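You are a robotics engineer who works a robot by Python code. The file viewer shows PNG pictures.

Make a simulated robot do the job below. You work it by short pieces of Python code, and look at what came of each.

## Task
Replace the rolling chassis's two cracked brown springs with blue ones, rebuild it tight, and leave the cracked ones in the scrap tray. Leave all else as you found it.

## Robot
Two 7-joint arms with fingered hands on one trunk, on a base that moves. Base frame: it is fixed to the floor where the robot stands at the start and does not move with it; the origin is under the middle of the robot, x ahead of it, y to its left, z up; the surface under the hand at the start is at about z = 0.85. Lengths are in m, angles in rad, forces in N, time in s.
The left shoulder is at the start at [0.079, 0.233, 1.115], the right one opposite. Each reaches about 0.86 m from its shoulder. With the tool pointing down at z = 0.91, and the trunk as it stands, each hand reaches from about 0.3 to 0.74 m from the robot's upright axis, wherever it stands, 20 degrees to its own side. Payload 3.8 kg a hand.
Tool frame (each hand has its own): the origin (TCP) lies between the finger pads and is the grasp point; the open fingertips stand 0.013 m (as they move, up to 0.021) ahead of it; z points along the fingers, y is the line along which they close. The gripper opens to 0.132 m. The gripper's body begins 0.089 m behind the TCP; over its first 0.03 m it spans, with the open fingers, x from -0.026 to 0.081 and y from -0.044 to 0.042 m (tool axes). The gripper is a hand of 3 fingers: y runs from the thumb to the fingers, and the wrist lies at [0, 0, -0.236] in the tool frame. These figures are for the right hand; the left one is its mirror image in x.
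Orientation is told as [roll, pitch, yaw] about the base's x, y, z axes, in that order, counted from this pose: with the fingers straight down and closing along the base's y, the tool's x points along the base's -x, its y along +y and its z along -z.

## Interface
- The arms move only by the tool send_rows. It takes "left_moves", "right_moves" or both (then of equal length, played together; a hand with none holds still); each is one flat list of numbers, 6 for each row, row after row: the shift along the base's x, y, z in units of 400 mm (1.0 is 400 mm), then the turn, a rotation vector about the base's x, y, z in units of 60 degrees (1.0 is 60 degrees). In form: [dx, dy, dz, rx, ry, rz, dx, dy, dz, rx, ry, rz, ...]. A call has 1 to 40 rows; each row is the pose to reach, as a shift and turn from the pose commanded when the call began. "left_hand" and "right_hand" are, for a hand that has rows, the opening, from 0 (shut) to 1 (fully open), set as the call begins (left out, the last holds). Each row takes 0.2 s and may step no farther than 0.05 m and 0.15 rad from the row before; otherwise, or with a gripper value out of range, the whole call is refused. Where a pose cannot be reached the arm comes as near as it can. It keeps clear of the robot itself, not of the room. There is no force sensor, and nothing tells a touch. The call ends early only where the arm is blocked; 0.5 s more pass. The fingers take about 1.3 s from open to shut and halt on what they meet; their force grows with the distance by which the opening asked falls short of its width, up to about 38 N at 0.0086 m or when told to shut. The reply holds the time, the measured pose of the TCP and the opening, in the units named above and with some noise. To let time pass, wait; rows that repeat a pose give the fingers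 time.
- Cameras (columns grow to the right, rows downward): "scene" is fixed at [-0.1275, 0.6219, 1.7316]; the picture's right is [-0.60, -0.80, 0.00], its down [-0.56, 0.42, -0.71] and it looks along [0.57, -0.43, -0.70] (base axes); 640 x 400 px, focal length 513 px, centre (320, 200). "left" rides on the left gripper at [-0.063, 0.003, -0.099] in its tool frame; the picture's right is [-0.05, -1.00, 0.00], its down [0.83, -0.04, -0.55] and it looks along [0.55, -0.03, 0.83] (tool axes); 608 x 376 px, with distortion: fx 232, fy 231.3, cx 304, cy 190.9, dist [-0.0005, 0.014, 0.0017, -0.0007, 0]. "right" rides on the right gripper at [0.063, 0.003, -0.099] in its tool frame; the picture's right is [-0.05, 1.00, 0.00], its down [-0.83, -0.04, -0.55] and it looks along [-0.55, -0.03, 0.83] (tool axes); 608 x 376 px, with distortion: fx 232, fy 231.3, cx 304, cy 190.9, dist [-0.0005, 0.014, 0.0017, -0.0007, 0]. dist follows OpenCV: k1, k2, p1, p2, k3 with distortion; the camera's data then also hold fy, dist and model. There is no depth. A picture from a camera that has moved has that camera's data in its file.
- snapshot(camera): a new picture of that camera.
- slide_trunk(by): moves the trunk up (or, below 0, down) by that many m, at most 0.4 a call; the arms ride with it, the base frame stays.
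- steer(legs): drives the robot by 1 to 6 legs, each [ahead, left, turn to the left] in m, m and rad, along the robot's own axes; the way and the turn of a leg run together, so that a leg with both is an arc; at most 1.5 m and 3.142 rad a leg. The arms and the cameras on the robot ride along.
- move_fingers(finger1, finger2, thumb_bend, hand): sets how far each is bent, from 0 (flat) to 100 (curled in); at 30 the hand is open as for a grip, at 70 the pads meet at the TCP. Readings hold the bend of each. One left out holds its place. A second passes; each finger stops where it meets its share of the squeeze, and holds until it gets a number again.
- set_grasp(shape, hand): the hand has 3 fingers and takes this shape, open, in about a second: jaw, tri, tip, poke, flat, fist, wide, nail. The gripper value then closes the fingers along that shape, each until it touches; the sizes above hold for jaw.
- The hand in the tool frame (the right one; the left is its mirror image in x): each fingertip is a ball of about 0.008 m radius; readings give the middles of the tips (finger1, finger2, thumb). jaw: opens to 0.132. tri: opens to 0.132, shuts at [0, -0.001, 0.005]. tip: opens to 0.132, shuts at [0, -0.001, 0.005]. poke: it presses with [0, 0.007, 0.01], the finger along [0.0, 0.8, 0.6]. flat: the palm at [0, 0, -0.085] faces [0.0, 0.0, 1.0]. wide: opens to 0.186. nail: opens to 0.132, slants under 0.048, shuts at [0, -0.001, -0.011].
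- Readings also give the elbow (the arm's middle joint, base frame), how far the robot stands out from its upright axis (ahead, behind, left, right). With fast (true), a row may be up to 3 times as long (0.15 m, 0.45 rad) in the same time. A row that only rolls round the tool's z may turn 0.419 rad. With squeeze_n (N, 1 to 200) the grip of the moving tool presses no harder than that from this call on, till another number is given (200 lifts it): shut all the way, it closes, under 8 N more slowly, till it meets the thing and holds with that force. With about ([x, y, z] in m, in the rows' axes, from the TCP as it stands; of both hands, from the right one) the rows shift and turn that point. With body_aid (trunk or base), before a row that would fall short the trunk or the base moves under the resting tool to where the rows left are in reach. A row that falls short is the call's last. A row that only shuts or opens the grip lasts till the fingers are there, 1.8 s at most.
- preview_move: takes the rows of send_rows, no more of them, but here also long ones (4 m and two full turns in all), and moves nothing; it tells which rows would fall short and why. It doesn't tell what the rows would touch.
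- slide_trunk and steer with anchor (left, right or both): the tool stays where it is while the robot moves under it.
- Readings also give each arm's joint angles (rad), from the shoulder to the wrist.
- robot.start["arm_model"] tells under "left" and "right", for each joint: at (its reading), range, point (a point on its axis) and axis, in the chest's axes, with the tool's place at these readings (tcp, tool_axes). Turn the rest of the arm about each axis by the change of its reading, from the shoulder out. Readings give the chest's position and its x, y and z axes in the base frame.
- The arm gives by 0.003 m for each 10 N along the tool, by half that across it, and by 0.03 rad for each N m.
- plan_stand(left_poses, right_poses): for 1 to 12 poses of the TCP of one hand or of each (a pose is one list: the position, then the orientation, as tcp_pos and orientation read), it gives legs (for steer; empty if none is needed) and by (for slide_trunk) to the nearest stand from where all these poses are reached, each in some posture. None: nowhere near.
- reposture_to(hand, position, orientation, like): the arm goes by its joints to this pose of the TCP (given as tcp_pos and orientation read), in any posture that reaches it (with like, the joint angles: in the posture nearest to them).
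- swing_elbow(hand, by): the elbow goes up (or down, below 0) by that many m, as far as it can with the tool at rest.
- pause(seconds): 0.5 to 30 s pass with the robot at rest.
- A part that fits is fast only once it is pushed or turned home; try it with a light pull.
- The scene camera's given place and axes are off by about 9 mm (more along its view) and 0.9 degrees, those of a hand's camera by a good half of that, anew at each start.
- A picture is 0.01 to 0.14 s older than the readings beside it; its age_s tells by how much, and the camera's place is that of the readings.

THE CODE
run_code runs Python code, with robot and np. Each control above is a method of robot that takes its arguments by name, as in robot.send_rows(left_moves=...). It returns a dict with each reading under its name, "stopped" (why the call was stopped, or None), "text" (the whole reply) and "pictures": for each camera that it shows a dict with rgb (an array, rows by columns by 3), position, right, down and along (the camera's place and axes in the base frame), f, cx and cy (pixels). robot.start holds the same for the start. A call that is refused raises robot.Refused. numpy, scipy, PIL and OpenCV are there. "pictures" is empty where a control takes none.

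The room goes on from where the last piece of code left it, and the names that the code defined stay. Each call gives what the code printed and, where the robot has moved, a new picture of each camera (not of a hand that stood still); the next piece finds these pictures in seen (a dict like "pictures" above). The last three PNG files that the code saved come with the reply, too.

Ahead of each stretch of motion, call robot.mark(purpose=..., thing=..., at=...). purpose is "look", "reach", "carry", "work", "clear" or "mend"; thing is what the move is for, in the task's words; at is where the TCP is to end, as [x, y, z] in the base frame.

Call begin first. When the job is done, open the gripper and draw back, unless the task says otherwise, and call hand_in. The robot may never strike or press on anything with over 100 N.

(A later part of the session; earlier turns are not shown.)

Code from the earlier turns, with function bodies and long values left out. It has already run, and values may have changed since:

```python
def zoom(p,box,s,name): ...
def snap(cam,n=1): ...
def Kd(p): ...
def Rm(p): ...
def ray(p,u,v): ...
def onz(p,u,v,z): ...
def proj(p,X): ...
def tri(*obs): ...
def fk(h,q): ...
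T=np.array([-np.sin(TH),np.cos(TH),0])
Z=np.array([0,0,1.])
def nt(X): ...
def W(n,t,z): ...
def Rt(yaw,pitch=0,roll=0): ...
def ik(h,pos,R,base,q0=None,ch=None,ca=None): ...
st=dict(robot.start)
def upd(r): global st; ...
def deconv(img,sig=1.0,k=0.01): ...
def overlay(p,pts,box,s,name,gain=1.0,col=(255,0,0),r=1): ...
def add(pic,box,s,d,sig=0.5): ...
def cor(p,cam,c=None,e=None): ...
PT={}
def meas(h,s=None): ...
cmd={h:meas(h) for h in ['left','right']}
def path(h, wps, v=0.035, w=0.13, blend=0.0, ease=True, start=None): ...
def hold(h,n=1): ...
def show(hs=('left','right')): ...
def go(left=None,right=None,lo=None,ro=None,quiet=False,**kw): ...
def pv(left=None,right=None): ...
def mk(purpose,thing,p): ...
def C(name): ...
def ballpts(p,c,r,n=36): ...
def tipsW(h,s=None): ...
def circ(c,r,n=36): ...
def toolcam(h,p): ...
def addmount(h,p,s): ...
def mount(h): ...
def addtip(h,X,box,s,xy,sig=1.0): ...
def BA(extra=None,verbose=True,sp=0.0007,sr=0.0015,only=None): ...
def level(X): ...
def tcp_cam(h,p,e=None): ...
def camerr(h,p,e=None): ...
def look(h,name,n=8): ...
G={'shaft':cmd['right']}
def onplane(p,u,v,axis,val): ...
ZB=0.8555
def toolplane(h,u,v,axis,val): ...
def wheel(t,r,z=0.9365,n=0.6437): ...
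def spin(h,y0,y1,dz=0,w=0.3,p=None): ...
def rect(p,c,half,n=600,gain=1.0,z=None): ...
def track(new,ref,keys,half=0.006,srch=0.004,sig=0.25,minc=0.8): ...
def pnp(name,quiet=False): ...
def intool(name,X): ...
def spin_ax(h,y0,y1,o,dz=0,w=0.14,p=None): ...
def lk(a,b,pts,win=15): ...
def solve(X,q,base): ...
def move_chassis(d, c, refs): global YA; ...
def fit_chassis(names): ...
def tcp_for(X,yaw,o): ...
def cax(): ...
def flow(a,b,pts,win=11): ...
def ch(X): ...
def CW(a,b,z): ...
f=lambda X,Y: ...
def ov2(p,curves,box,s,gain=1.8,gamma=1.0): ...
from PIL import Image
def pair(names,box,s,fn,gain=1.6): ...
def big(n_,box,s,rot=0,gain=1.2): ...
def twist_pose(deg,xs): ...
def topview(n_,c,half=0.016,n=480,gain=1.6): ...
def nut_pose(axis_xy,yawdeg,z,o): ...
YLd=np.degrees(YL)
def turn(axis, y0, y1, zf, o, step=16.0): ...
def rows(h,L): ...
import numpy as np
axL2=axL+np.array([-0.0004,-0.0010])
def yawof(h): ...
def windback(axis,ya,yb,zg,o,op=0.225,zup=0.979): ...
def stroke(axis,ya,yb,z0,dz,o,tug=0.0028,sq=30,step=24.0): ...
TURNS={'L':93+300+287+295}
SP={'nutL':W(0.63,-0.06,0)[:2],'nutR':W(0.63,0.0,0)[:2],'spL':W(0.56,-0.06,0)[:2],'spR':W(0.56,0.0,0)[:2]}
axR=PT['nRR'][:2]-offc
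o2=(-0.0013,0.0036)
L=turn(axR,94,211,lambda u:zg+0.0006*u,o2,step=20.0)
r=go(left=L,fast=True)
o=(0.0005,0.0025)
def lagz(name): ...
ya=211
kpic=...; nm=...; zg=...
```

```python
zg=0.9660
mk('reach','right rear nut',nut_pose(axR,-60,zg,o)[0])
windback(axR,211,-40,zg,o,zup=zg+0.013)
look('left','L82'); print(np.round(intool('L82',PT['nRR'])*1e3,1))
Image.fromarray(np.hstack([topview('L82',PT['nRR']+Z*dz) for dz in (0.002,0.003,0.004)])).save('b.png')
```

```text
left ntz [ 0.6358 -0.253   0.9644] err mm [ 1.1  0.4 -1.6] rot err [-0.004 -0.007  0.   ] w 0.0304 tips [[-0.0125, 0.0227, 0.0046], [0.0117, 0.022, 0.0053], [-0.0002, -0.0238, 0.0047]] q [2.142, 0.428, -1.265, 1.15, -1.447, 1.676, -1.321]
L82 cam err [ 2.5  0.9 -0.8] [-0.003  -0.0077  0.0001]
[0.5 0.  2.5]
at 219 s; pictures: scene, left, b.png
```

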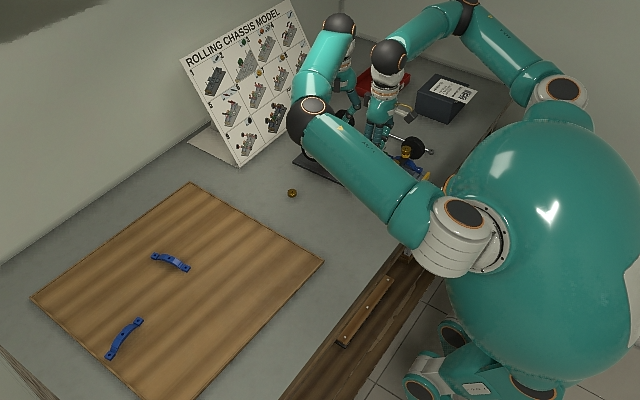

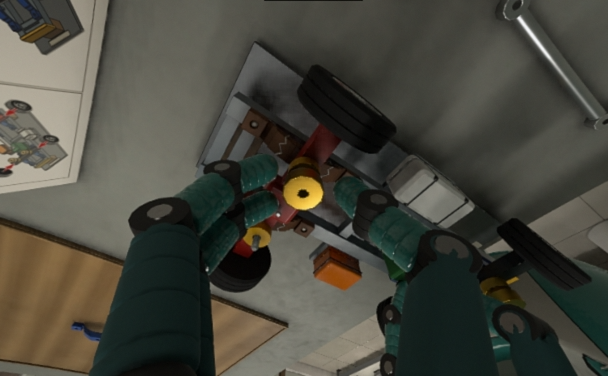

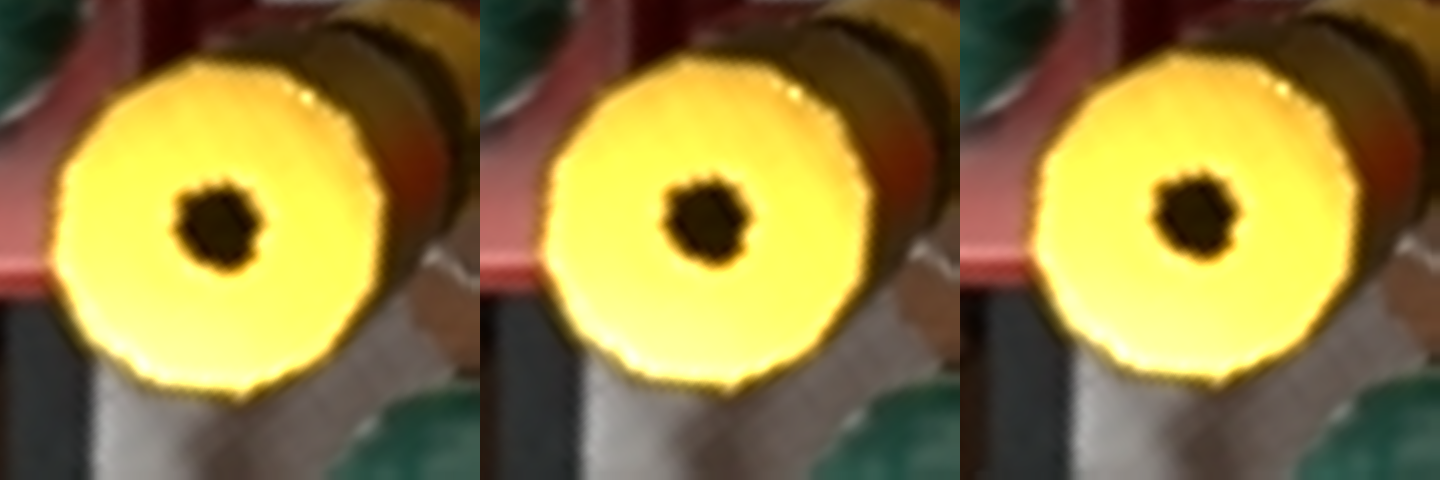

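```python
zg=0.9665
mk('work','right rear nut',nut_pose(axR,211,zg+0.004,o)[0])
stroke(axR,-40,211,zg,0.0004,o,tug=0.0032)
look('left','L83'); print('lag',round(lagz('L83')*1e3,1))
pair(['L69','L83'],(272,150,328,215),12,'a.png',gain=2.0)
```

```text
left ntz [ 0.6344 -0.2498  0.969 ] err mm [-1.  -0.5 -1.1] rot err [ 0.003 -0.     0.003] w 0.0153 tips [[-0.0123, 0.0111, 0.0043], [0.0119, 0.0163, 0.0045], [-0.0001, -0.0139, 0.0018]] q [2.265, 0.457, -1.524, 1.154, -1.22, 1.525, 3.019]
L83 cam err [ 0.5 -1.1 -0.8] [ 0.0014 -0.0003  0.0053]
lag -0.9
at 223 s; pictures: scene, left, a.png
```

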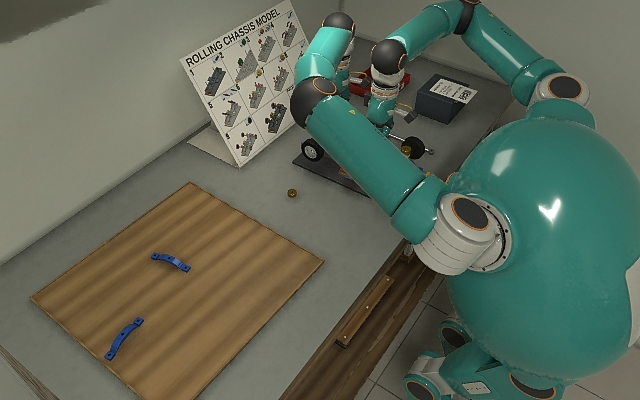

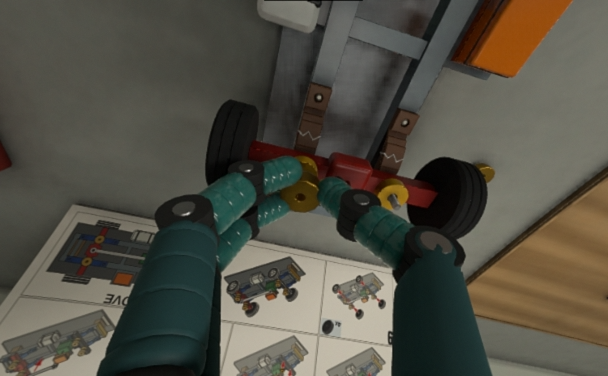

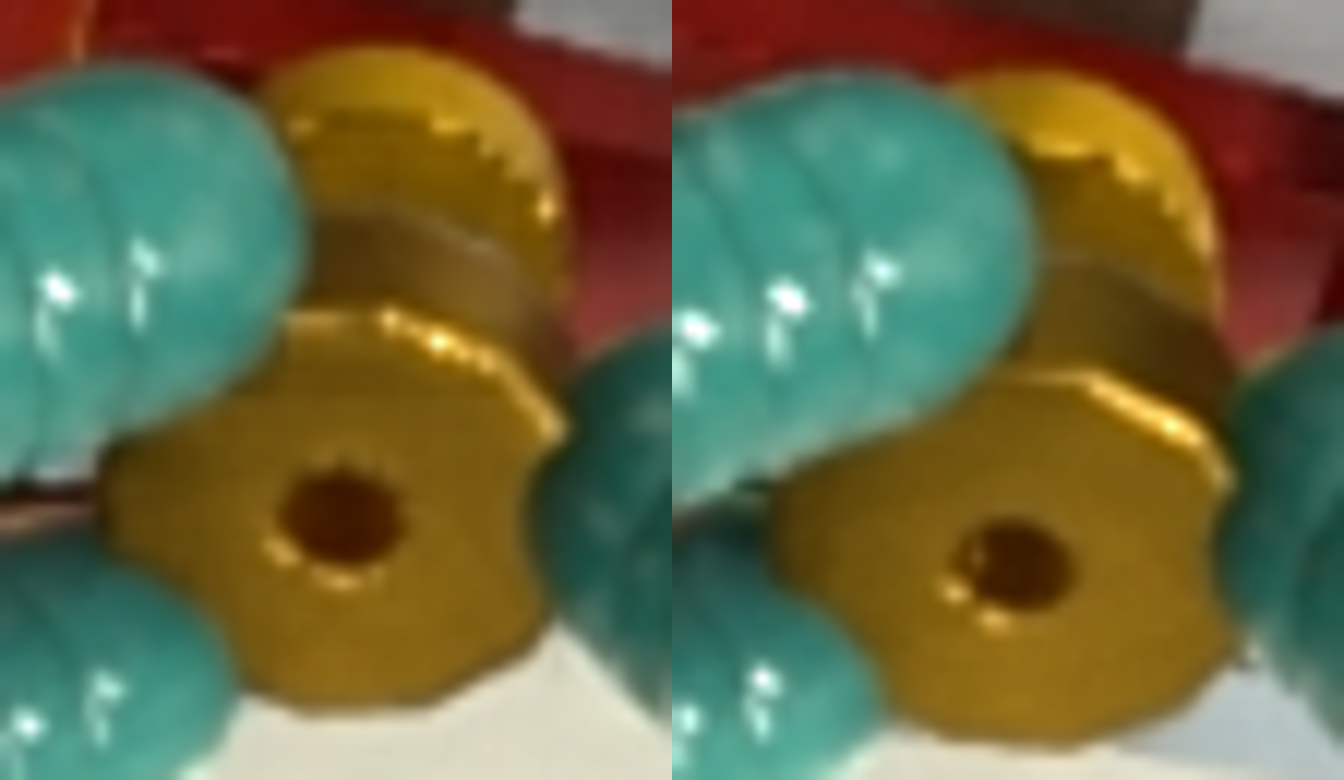

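```python
p_,R_=cmd['left']
oN=(0.002,0.0025)
a1=nut_pose(axR,205,0.998,o); a2=nut_pose(SP['nutR']+T[:2]*-0.03,145,0.985,oN); a3=nut_pose(SP['nutR'],130,0.895,oN); a4=nut_pose(SP['nutR'],130,0.8688,oN)
L=path('left',[(p_+Z*0.016,R_,0.008),(a1[0],a1[1],0.02),(a2[0],a2[1],0.04),(a3[0],a3[1],0.035),(a4[0],a4[1],0.009)],blend=0.025)
mk('carry','right rear nut',L[-1][0])
r=go(left=L)
look('left','L84')
zoom(C('L84'),(224,110,384,260),5,'a.png')
```

```text
left ntz [0.632  0.0033 0.8691] err mm [0.5 0.5 0.3] rot err [ 0.004 -0.002  0.   ] w 0.0147 tips [[-0.0123, 0.0111, 0.0043], [0.0118, 0.0147, 0.0057], [-0.0003, -0.015, 0.0033]] q [1.944, 1.143, -1.501, 1.766, -1.442, 1.388, 1.484]
L84 cam err [ 0.4 -1.3 -0.1] [0.0029 0.0003 0.0022]
at 227 s; pictures: scene, left, a.png
```

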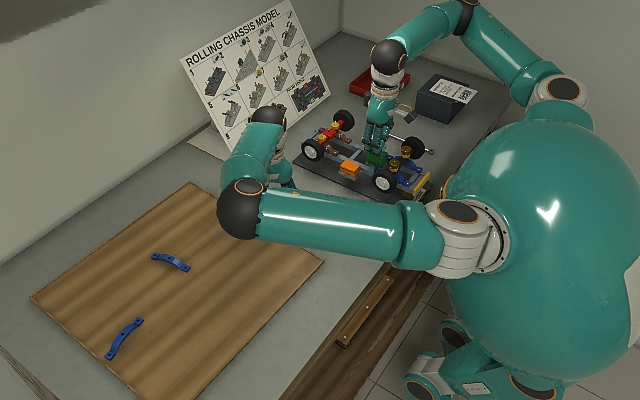

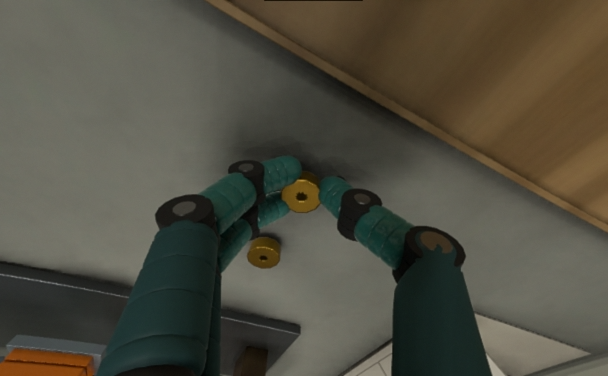

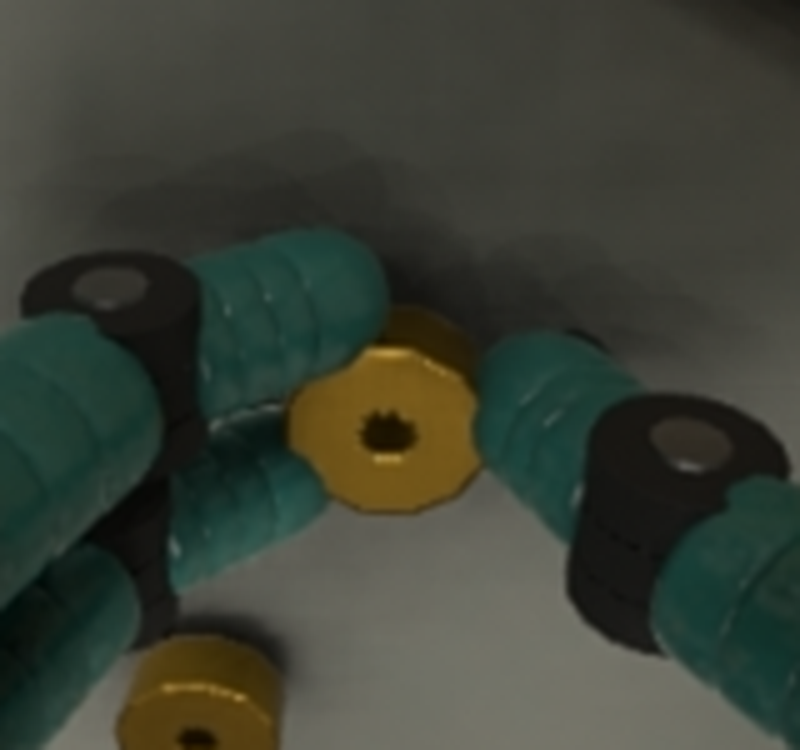

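```python
p=C('L84')
zoom(p,(190,0,608,260),3,'a.png')
for uv in ((207,1),(400,125),(606,255)): print('edge low',np.round(nt(onz(p,*uv,ZB)),4))
print('nutL top',np.round(nt(onz(p,263.2,257.7,ZB+0.0128)),4))
p_,R_=cmd['left']; G['nutR_down']=(p_.copy(),R_.copy())
ysL=YLd-10; ysR=YLd+10
b1=nut_pose(SP['nutR'],124,0.93,o); b2=nut_pose(SP['nutR']+T[:2]*-0.05,112,0.99,o); b3=nut_pose(axL2,ysL,0.988,o); b4=nut_pose(axL2,ysL,0.975,o)
L=[(p_+Z*0.0005,R_),(p_+Z*0.004,R_)]
L+=path('left',[(b1[0],b1[1],0.03),(b2[0],b2[1],0.04),(b3[0],b3[1],0.04),(b4[0],b4[1],0.012)],blend=0.02,start=L[-1])
mk('reach','left rear spacer',L[-1][0])
r=go(left=L,lo=0.225)
look('left','L85')
spL0=PT['nRL']-Z*0.0128; spR0=PT['nRR']-Z*0.0128
print(np.round(intool('L85',spL0)*1e3,1))
Image.fromarray(np.hstack([topview('L85',spL0),topview('L85',spL0+Z*0.011),topview('L85',spR0)])).save('b.png')
```

```text
edge low [0.5615 0.0581 0.8555]
edge low [0.6609 0.0519 0.8555]
edge low [0.85   0.0388 0.8555]
nutL top [ 0.63   -0.0595  0.8683]
left ntz [ 0.6381 -0.1909  0.9752] err mm [0.8 0.7 0.2] rot err [ 0.001 -0.001 -0.   ] w 0.0285 tips [[-0.0119, 0.0232, 0.0057], [0.0122, 0.0228, 0.0052], [-0.0006, -0.0231, 0.004]] q [2.18, 0.634, -1.384, 1.34, -1.323, 1.609, 1.087]
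L85 cam err [ 0.7 -0.6  0.9] [ 0.0009 -0.0009  0.0022]
[ 0.4  2.9 25.9]
at 230 s; pictures: scene, left, a.png, b.png
```

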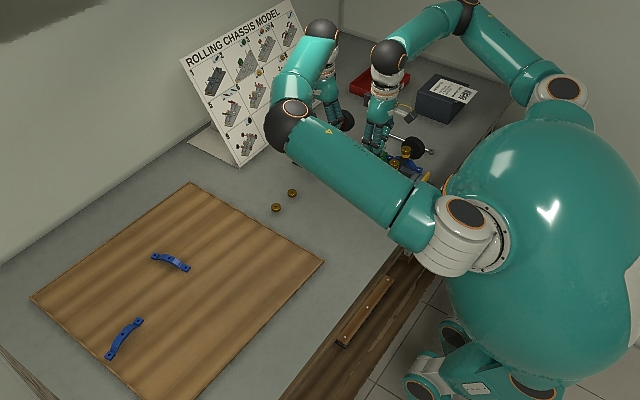

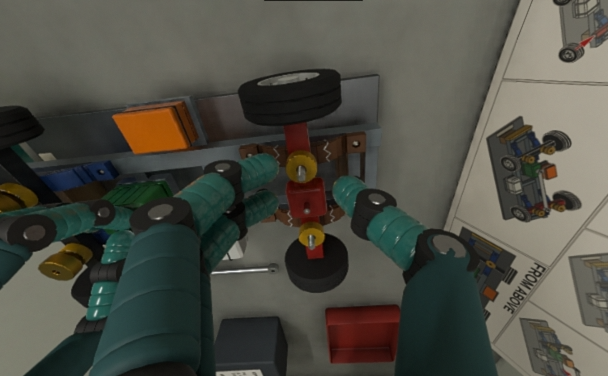

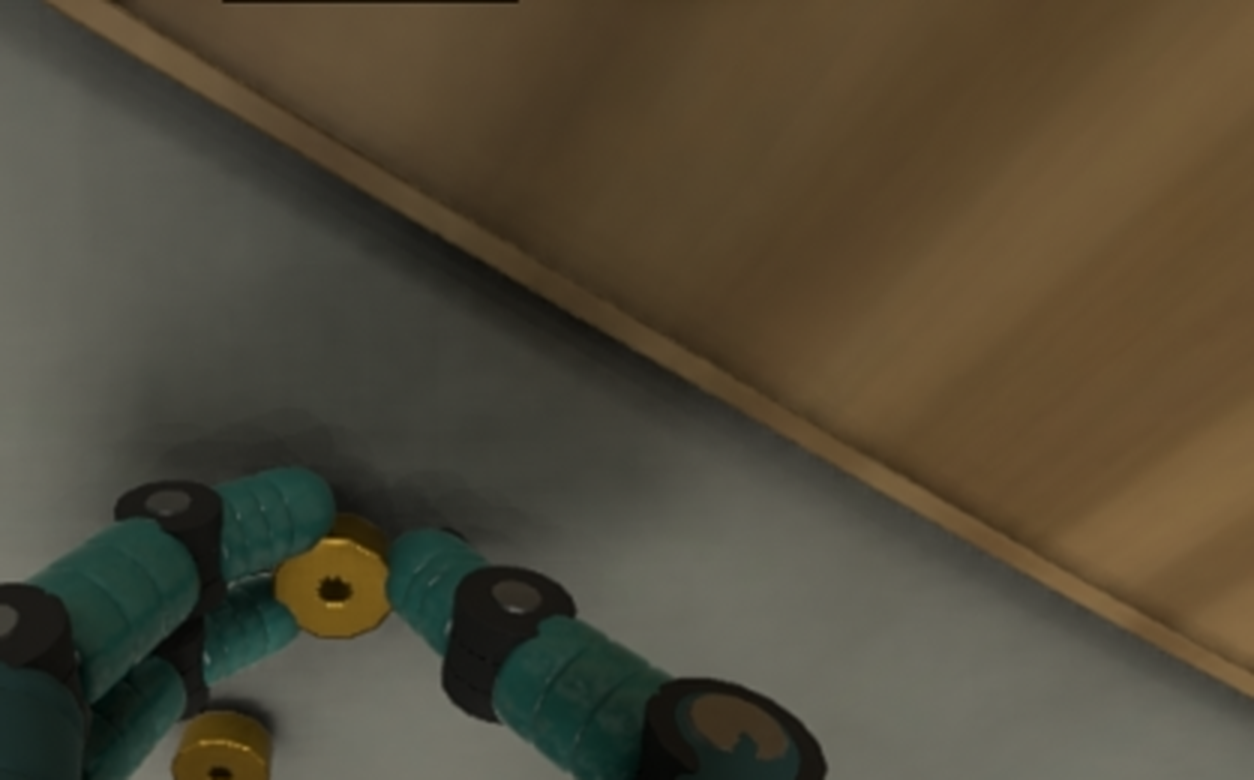

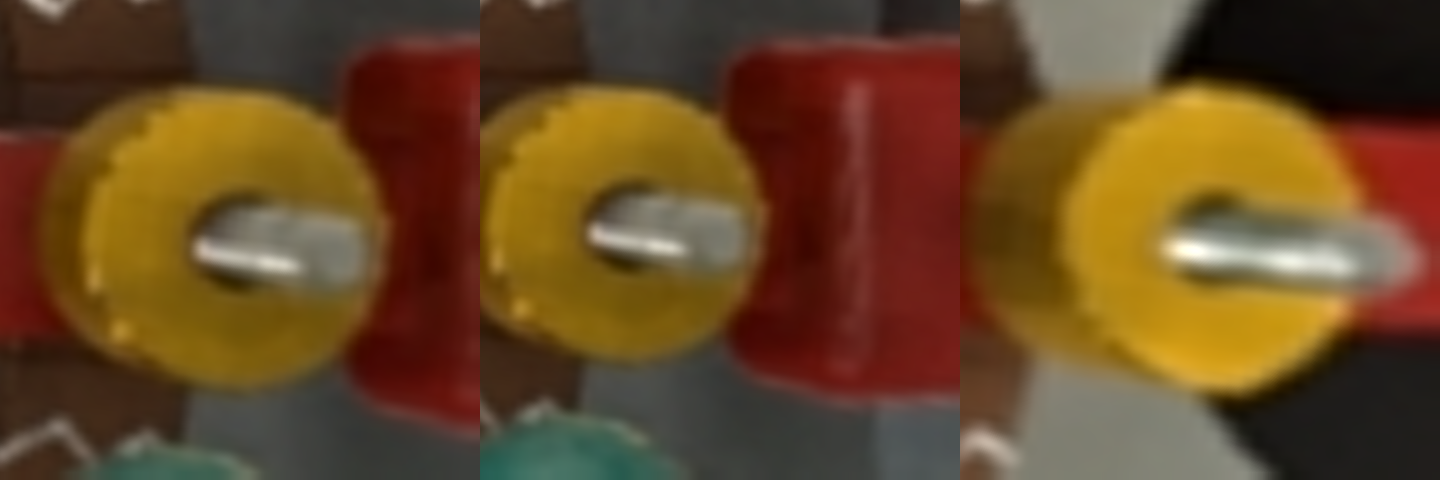

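```python
zs=0.9528
L=path('left',[(*nut_pose(axL2,ysL,zs,o),0.011)])
mk('reach','left rear spacer',L[-1][0])
go(left=L,quiet=True)
r=go(left=hold('left',3),lo=0.02,squeeze_n=14)
look('left','L86')
p_,R_=cmd['left']
mk('carry','left rear spacer',p_+Z*0.006)
r=go(left=[(p_+Z*0.002,R_),(p_+Z*0.005,R_)])
look('left','L87')
pair(['L86','L87'],(264,145,336,225),9,'a.png',gain=1.8)
```

```text
left ntz [ 0.6388 -0.192   0.952 ] err mm [ 1.5 -0.4 -0.8] rot err [-0.002 -0.002  0.001] w 0.0108 tips [[-0.0123, 0.0145, 0.0051], [0.0117, 0.0151, 0.0053], [0.0004, -0.012, 0.0033]] q [2.147, 0.628, -1.398, 1.358, -1.349, 1.573, 1.098]
L86 cam err [ 1.5 -0.1  0.3] [ 0.0013 -0.0013  0.0033]
left ntz [ 0.6381 -0.1919  0.9581] err mm [ 0.8 -0.4  0.3] rot err [-0.002 -0.002  0.001] w 0.0107 tips [[-0.0113, 0.0124, 0.0049], [0.0117, 0.0151, 0.0053], [0.0004, -0.012, 0.0033]] q [2.154, 0.63, -1.393, 1.351, -1.344, 1.583, 1.093]
L87 cam err [1.4 0.  1.1] [-0.0002 -0.      0.0016]
at 234 s; pictures: scene, left, a.png
```

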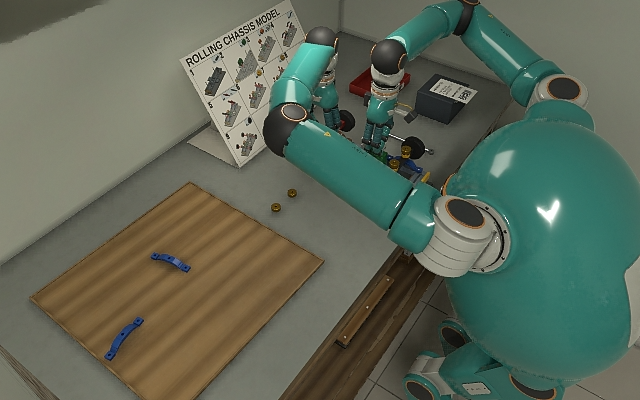

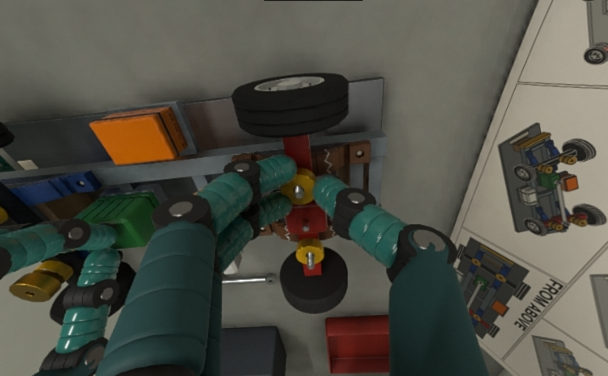

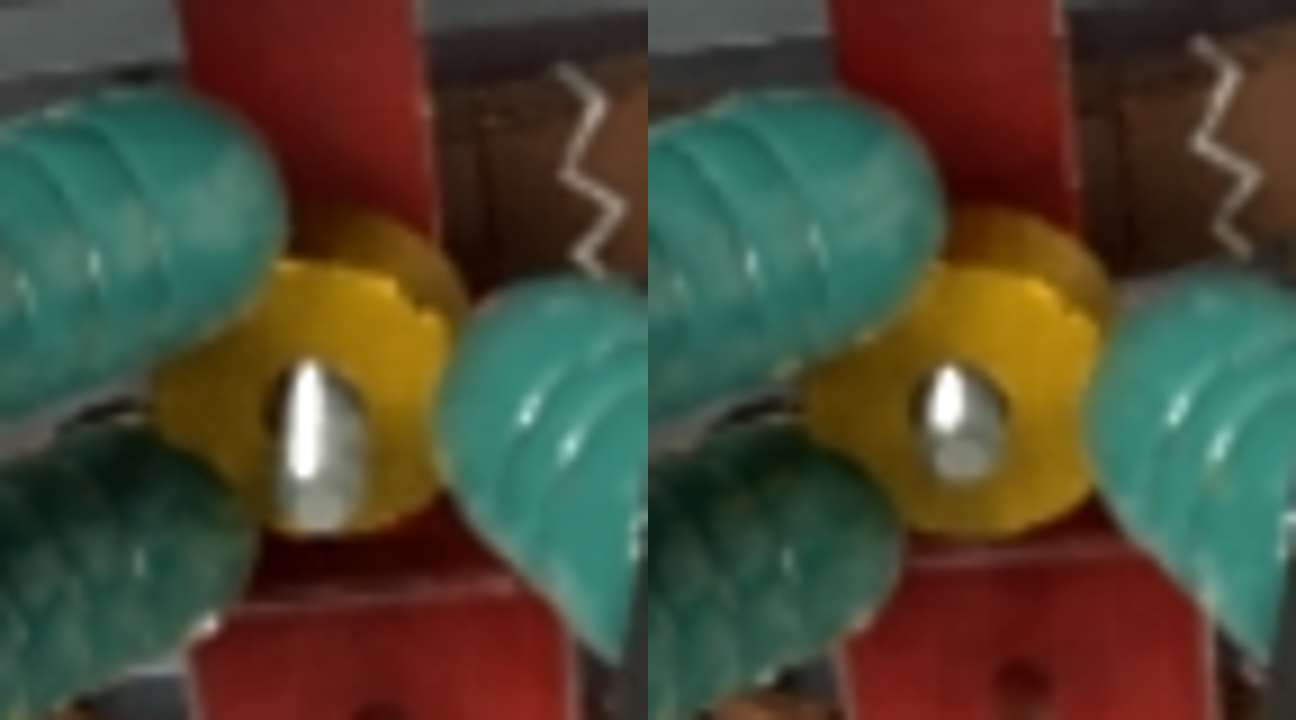

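```python
oS=(0.0005,0.0035)
NL=W(0.630,-0.0595,0)[:2]; offB=np.array([0.001,-0.001])
p_,R_=cmd['left']
a1=nut_pose(axL2,ysL+3,0.992,o); a2=nut_pose(NL-offB+T[:2]*-0.01,YLd,0.985,oS); a3=nut_pose(NL-offB,YLd,0.898,oS); a4=nut_pose(NL-offB,YLd,0.880,oS)
L=path('left',[(p_+Z*0.018,R_,0.009),(a1[0],a1[1],0.02),(a2[0],a2[1],0.04),(a3[0],a3[1],0.035),(a4[0],a4[1],0.009)],blend=0.02)
mk('carry','left rear spacer',L[-1][0])
r=go(left=L)
look('left','L88')
zoom(C('L88'),(224,20,384,260),4,'a.png')
```

```text
left ntz [ 0.633  -0.0585  0.8786] err mm [ 0.2 -0.9 -1.4] rot err [ 0.003 -0.001 -0.002] w 0.0097 tips [[-0.0122, 0.0124, 0.0057], [0.0121, 0.0142, 0.0053], [0.0006, -0.0129, 0.0038]] q [1.97, 0.988, -1.47, 1.695, -1.44, 1.426, 1.203]
L88 cam err [ 0.   0.5 -1.3] [ 0.0042 -0.0009 -0.0028]
at 237 s; pictures: scene, left, a.png
```

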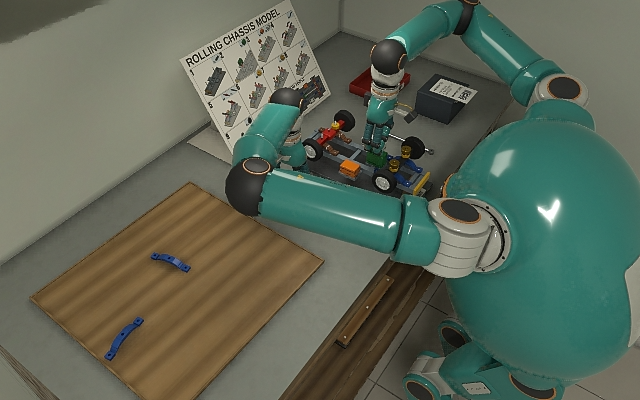

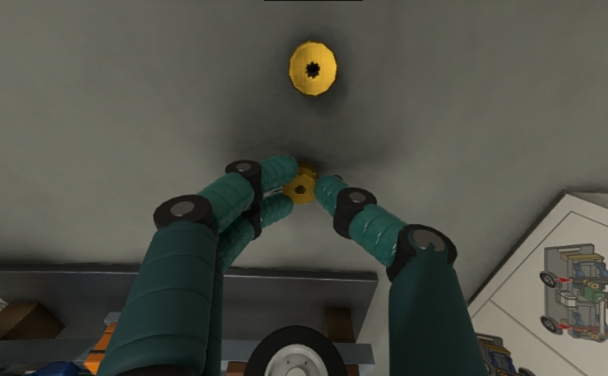

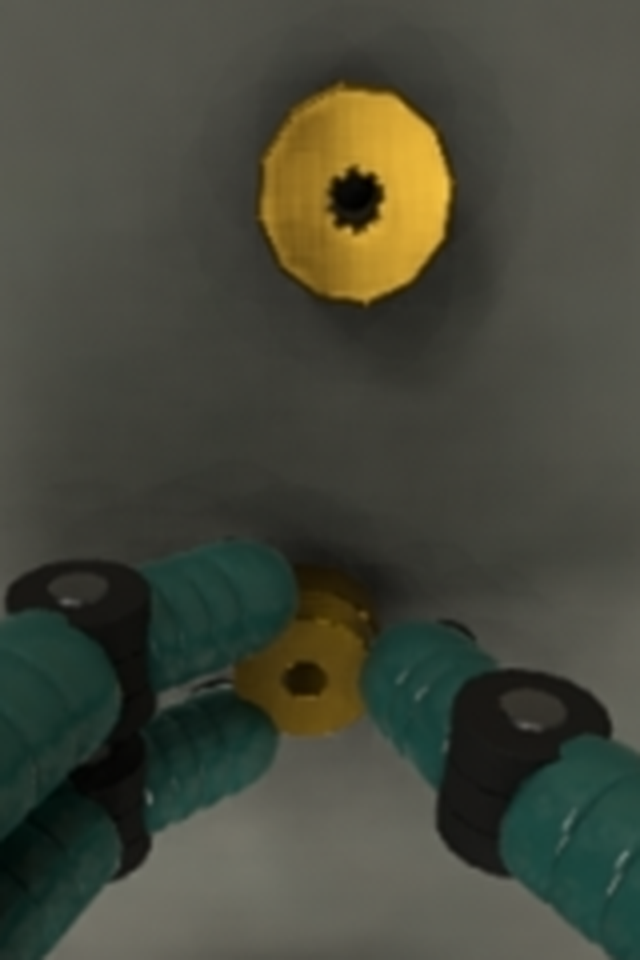

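```python
p=C('L88')
for z in (0.864,0.866,0.8683):
    a=onz(p,224+346/4-0.5,20+82/4-0.5,z); b=onz(p,224+367/4-0.5,20+305/4-0.5,z); c=onz(p,224+356/4-0.5,20+199/4-0.5,z)
    print(z,'dia',round(np.linalg.norm(a-b)*1e3,2),np.round(nt(c),4))
q=C('L61')
a=onz(q,302,184.5,0.963); print(np.round(a-PT['nRL'],4))
pts=circ(np.append(NL,0.8683),0.011) if False else None
def ring(c,r,n=24): return [np.array(c)+r*np.array([np.cos(a),np.sin(a),0]) for a in np.linspace(0,2*np.pi,n,endpoint=False)]
pair(['L87','L88'],(274,150,330,215),12,'a.png',gain=2.2)
```

```text
0.864 dia 22.76 [0.6314 0.0008 0.864 ]
0.866 dia 22.38 [0.6314 0.001  0.866 ]
0.8683 dia 21.94 [0.6313 0.0013 0.8683]
[ 0.0001 -0.0008  0.0002]
at 237 s; pictures: a.png
```

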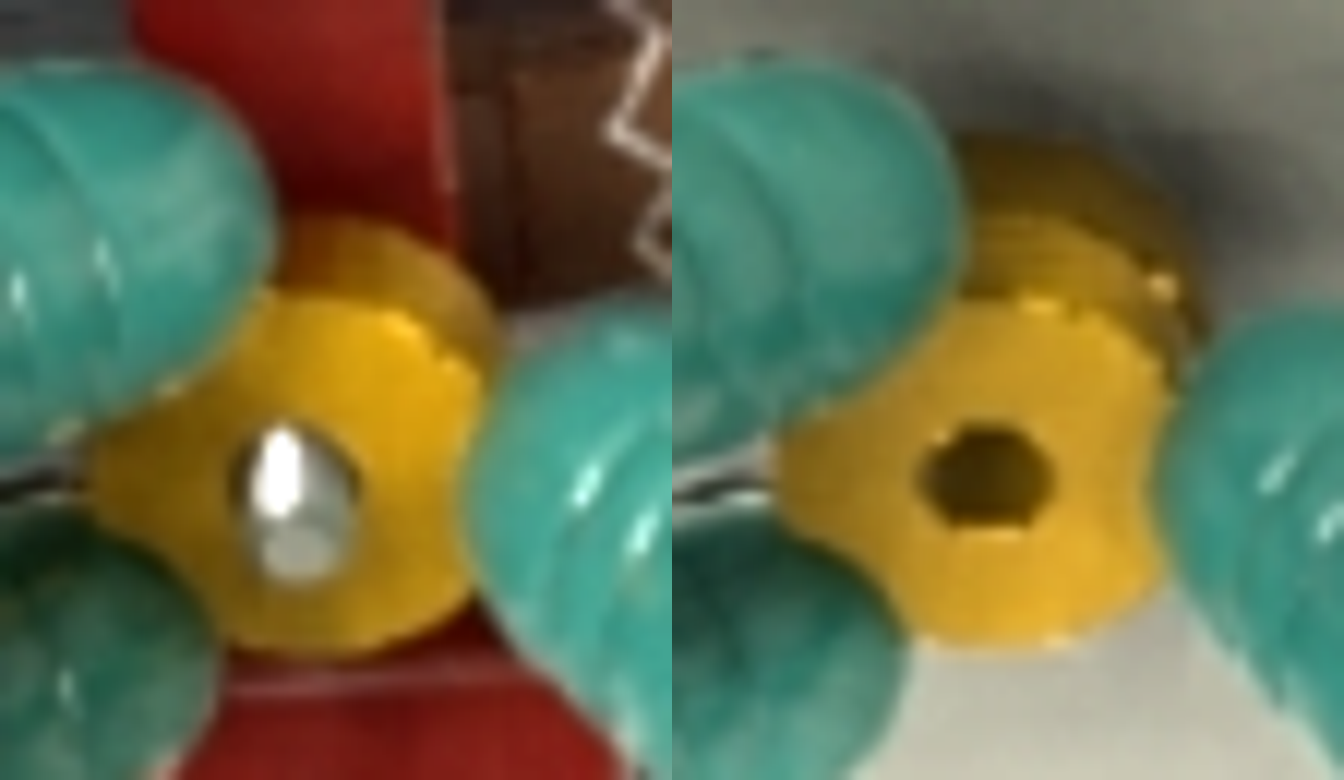

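```python
p_,R_=cmd['left']; G['spL_down']=(p_.copy(),R_.copy())
NR=W(0.6313,0.0013,0)[:2]
b1=nut_pose(NL,YLd+2,0.94,o); b2=nut_pose(NL+T[:2]*-0.02,YLd+4,0.99,o); b3=nut_pose(axR,ysR,0.988,o); b4=nut_pose(axR,ysR,0.975,o)
L=[(p_,R_),(p_+Z*0.003,R_)]
L+=path('left',[(b1[0],b1[1],0.03),(b2[0],b2[1],0.04),(b3[0],b3[1],0.04),(b4[0],b4[1],0.012)],blend=0.02,start=L[-1])
mk('reach','right rear spacer',L[-1][0])
r=go(left=L,lo=0.225)
look('left','L89')
print(np.round(intool('L89',spR0)*1e3,1))
Image.fromarray(np.hstack([topview('L89',spR0),topview('L89',PT['nRL']-Z*0.0213),topview('L89',PT['shR'])])).save('b.png')
```

```text
left ntz [ 0.639  -0.2517  0.9738] err mm [ 0.2 -1.1 -1.2] rot err [ 0.006  0.    -0.003] w 0.028 tips [[-0.0118, 0.0231, 0.005], [0.0123, 0.0226, 0.0053], [-0.0006, -0.0241, 0.005]] q [2.25, 0.443, -1.436, 1.119, -1.283, 1.597, 1.407]
L89 cam err [ 0.1 -1.1 -1.8] [ 0.0039 -0.0005 -0.0016]
[ 0.   2.1 23.3]
at 240 s; pictures: scene, left, b.png
```

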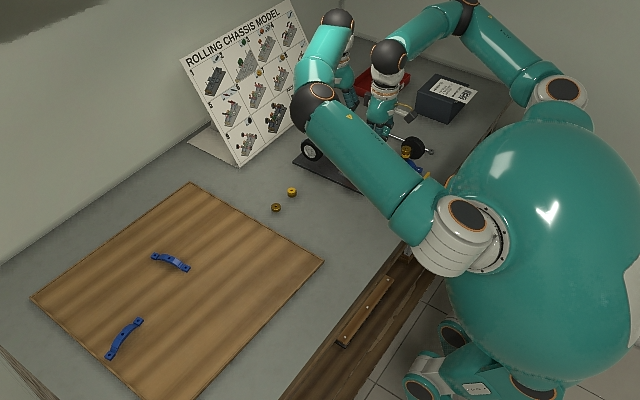

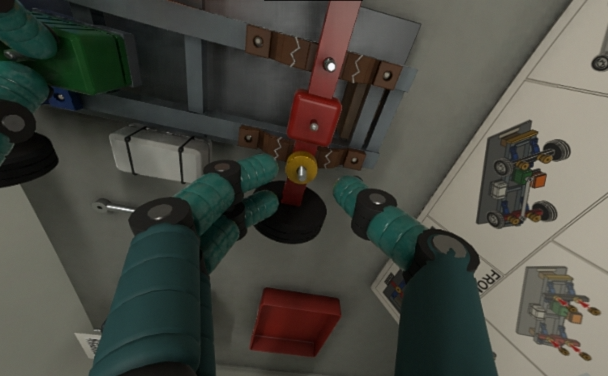

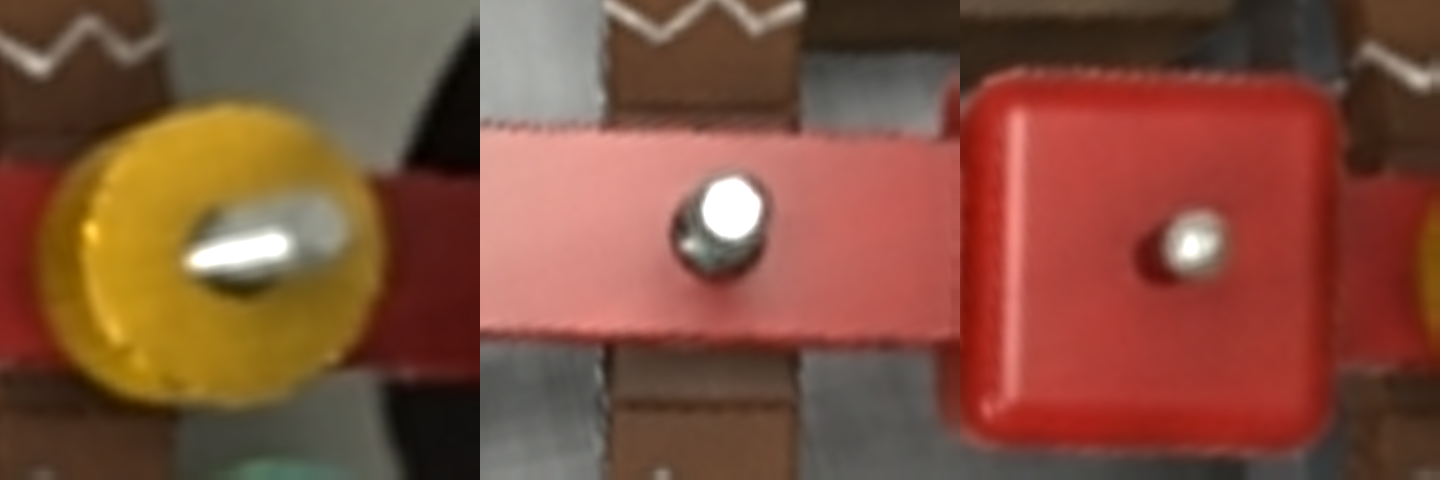

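```python
zs=0.9535
L=path('left',[(*nut_pose(axR,ysR,zs,o),0.011)])
mk('reach','right rear spacer',L[-1][0])
go(left=L,quiet=True)
r=go(left=hold('left',3),lo=0.02,squeeze_n=14)
look('left','L90')
p_,R_=cmd['left']
a1=nut_pose(axR,ysR,0.992,o); a2=nut_pose(NR-offB+T[:2]*-0.02,YLd,0.985,oS); a3=nut_pose(NR-offB,YLd,0.900,oS)
ft=np.array(st['left_fingertips'])
if st['left_gripper_width']>0.008 and abs(ft[0,1]-ft[1,1])<0.004:
    L=path('left',[(p_+Z*0.004,R_,0.004),(p_+Z*0.022,R_,0.009),(a1[0],a1[1],0.02),(a2[0],a2[1],0.045),(a3[0],a3[1],0.03)],blend=0.02)
    mk('carry','right rear spacer',L[-1][0])
    r=go(left=L)
    look('left','L91')
    pair(['L90','L91'],(264,135,336,215),9,'a.png',gain=1.8)
```

```text
left ntz [ 0.6398 -0.2512  0.9532] err mm [ 0.9 -0.6 -0.3] rot err [ 0.006  0.    -0.003] w 0.0104 tips [[-0.012, 0.0108, 0.0038], [0.0121, 0.0136, 0.0052], [-0.0005, -0.0124, 0.0038]] q [2.218, 0.445, -1.45, 1.141, -1.304, 1.562, 1.415]
L90 cam err [ 0.2 -0.8 -1. ] [ 0.0036  0.0001 -0.0005]
left ntz [0.6337 0.0022 0.9012] err mm [-0.4 -1.   1.2] rot err [ 0.005  0.003 -0.003] w 0.01 tips [[-0.0119, 0.0109, 0.0044], [0.0121, 0.0136, 0.0052], [-0.0002, -0.0117, 0.0031]] q [1.965, 1.15, -1.442, 1.747, -1.407, 1.464, 1.096]
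L91 cam err [ 0.3 -1.   1.2] [ 0.0043  0.0021 -0.0019]
at 245 s; pictures: scene, left, a.png
```

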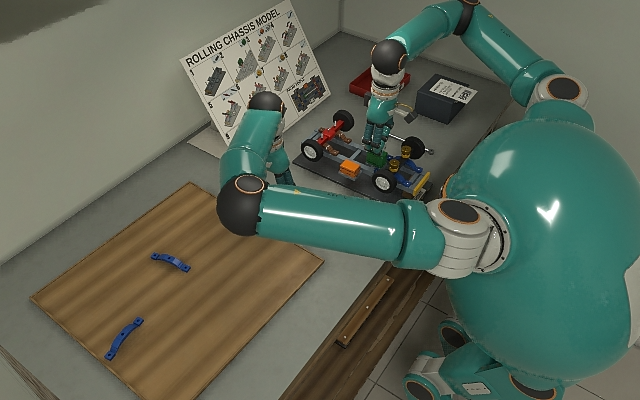

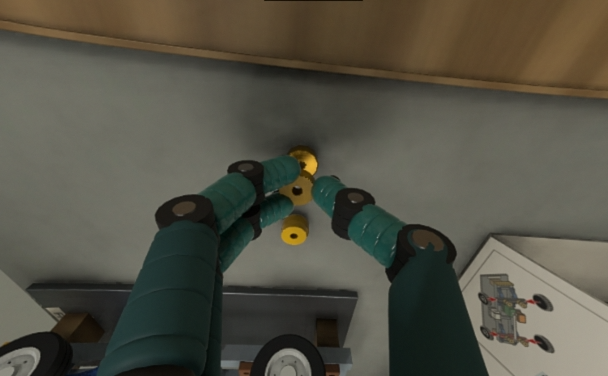

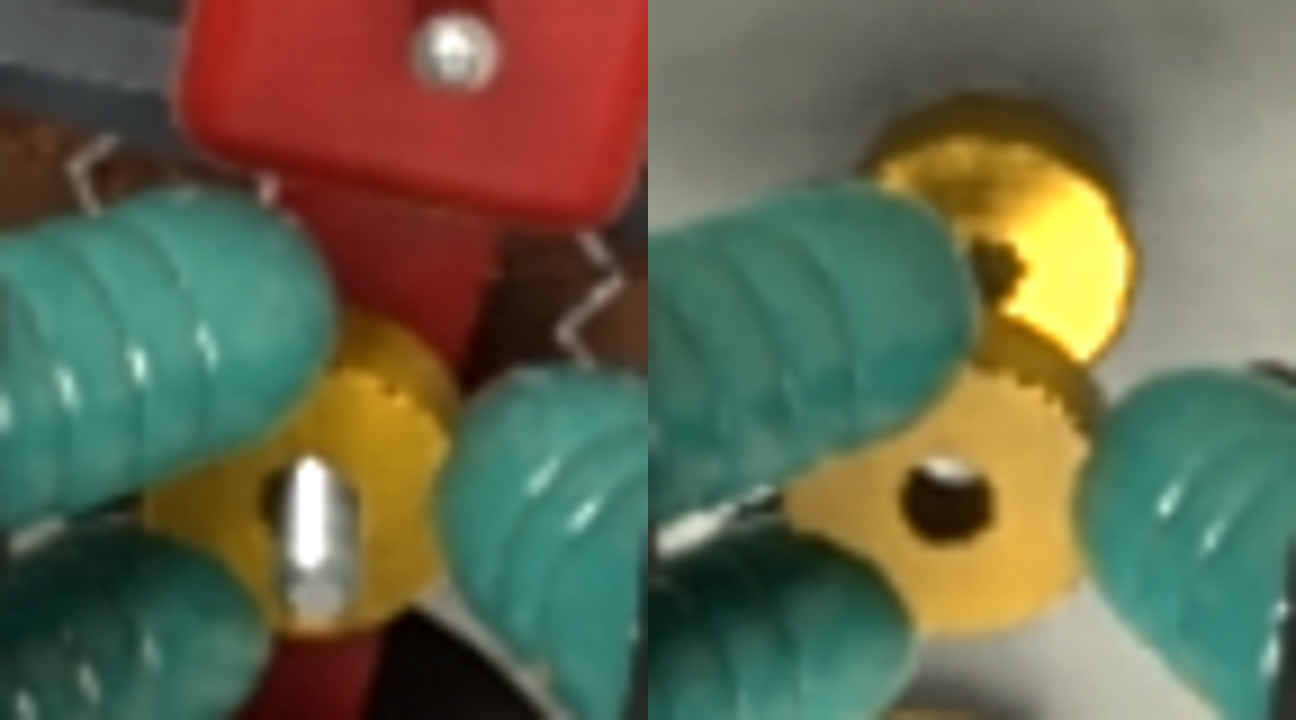

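```python
p=C('L91')
nutw=onz(p,264+(995-648)/9-0.5,135+272/9-0.5,0.8683)
ztcp=PT['nRL'][2]+intool('L91',PT['nRL'])[2]
spw=onz(p,264+(947-648)/9-0.5,135+500/9-0.5,ztcp-0.003)
d=(nutw-spw)*np.array([1,1,0]); print(np.round(d*1e3,1),np.round(intool('L91',spw)*1e3,1),np.round(nt(nutw),4))
NR=nutw[:2]
p_,R_=cmd['left']; tgt=p_+d; tgt[2]=0.8792
L=path('left',[(tgt+Z*0.008,R_,0.012),(tgt,R_,0.008)])
mk('carry','right rear spacer',tgt)
r=go(left=L)
look('left','L92')
pair(['L91','L92'],(264,135,336,215),9,'a.png',gain=1.8)
# board edge along its length
for uv in ((3,28),(150,55),(300,72),(450,87)): print('edge',np.round(nt(onz(p,*uv,ZB)),4))
zoom(p,(0,0,608,130),3,'b.png')
```

```text
[ 2.   1.7 -0. ] [1.5 4.8 3.8] [0.6321 0.0015 0.8683]
left ntz [0.6381 0.0034 0.8785] err mm [ 1.5 -0.8 -0.7] rot err [ 0.005  0.001 -0.003] w 0.01 tips [[-0.0119, 0.0109, 0.0044], [0.0121, 0.0136, 0.0052], [-0.0002, -0.0117, 0.0031]] q [1.929, 1.134, -1.454, 1.738, -1.44, 1.431, 1.094]
L92 cam err [0.1 0.7 0.9] [ 0.007   0.0015 -0.001 ]
edge [0.4738 0.0606 0.8555]
edge [0.543  0.0564 0.8555]
edge [0.6268 0.0548 0.8555]
edge [0.716  0.0537 0.8555]
at 247 s; pictures: scene, left, a.png, b.png
```

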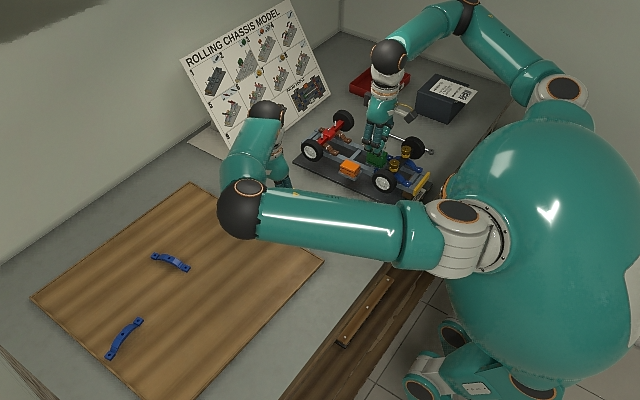

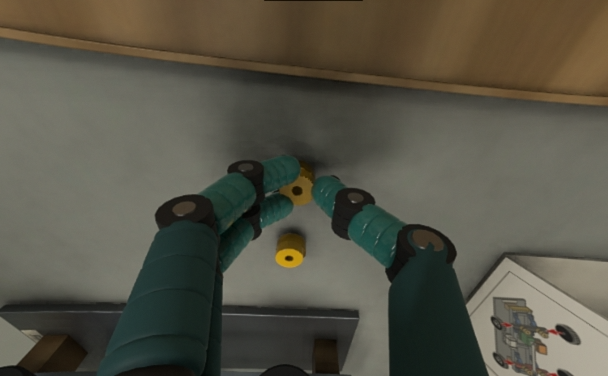

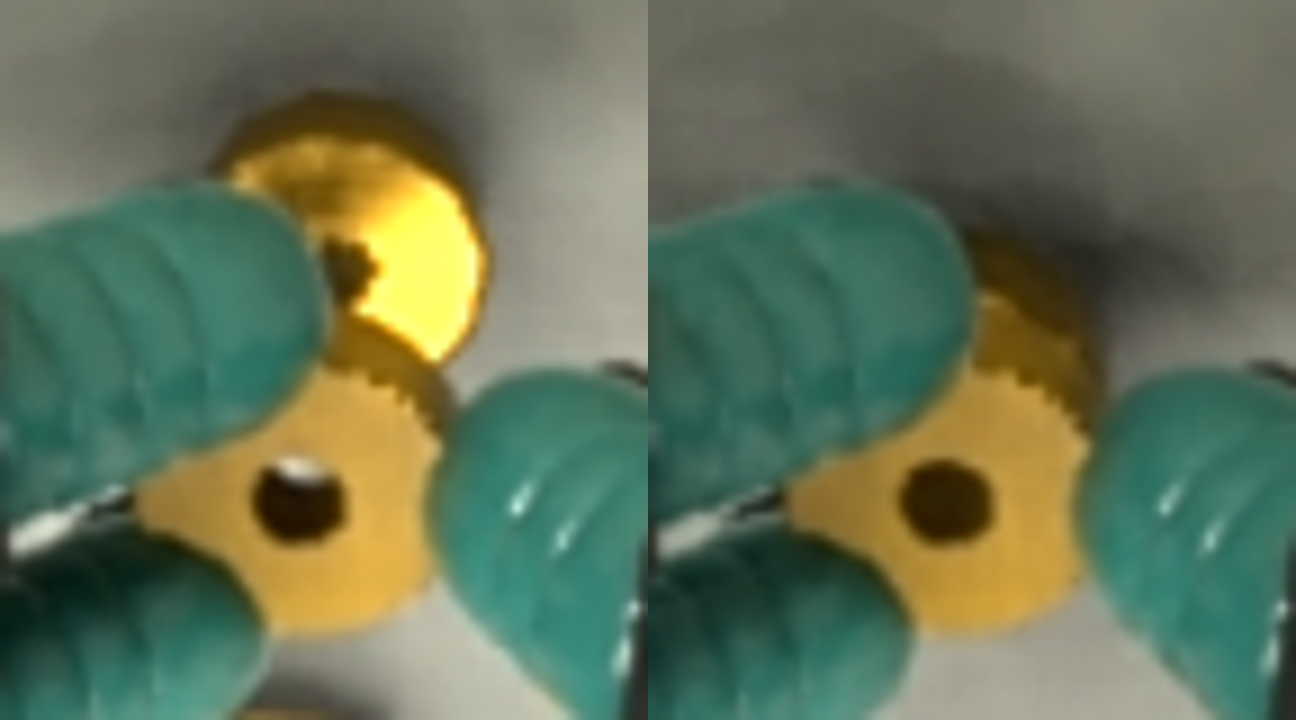

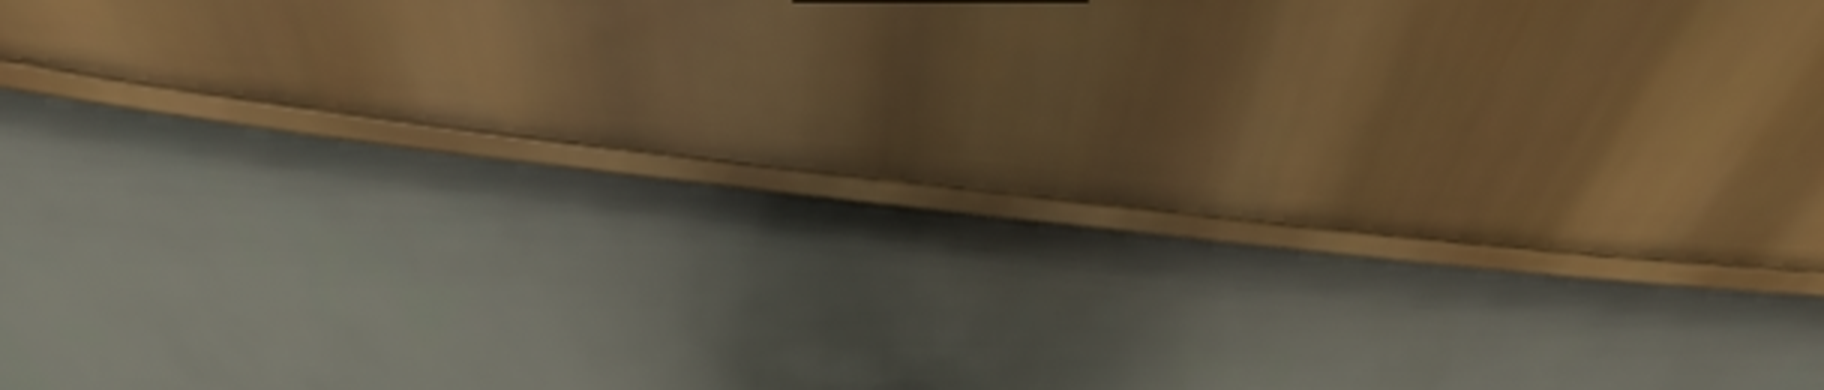

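```python
print('board corner',np.round(nt(onz(C('S1') if False else snap('scene',2),325,262,0.86)),3))
p_,R_=cmd['left']; G['spR_down']=(p_.copy(),R_.copy())
axD=(axL2+axR)/2+0.0; oD=(0.0005,0.0003)
b1=nut_pose(NR,YLd,0.94,o); b2=nut_pose(NR+T[:2]*-0.06,YLd,0.99,o); b3=nut_pose(axD,YLd,0.988,oD); b4=nut_pose(axD,YLd,0.975,oD)
L=[(p_,R_),(p_+Z*0.003,R_)]
L+=path('left',[(b1[0],b1[1],0.03),(b2[0],b2[1],0.04),(b3[0],b3[1],0.04),(b4[0],b4[1],0.012)],blend=0.02,start=L[-1])
mk('reach','rear axle',L[-1][0])
r=go(left=L,lo=0.29)
look('left','L93')
print(np.round(intool('L93',PT['shR'])*1e3,1))
Image.fromarray(np.hstack([topview('L93',PT['nRL']-Z*0.0213),topview('L93',PT['shR']),topview('L93',PT['nRR']-Z*0.0213)])).save('b.png')
zoom(C('L93'),(180,10,440,300),4,'a.png')
```

```text
board corner [0.463 0.066 0.86 ]
left ntz [ 0.6355 -0.2215  0.9742] err mm [-0.4 -0.3 -0.8] rot err [ 0.005  0.003 -0.003] w 0.0391 tips [[-0.0117, 0.0271, 0.0044], [0.0126, 0.0268, 0.0054], [-0.0002, -0.0278, 0.0033]] q [2.199, 0.541, -1.395, 1.244, -1.319, 1.611, 1.258]
L93 cam err [-0.4 -1.  -1.4] [ 0.0054  0.0026 -0.0022]
[-0.2 -0.5 19.1]
at 250 s; pictures: scene, left, b.png, a.png
```

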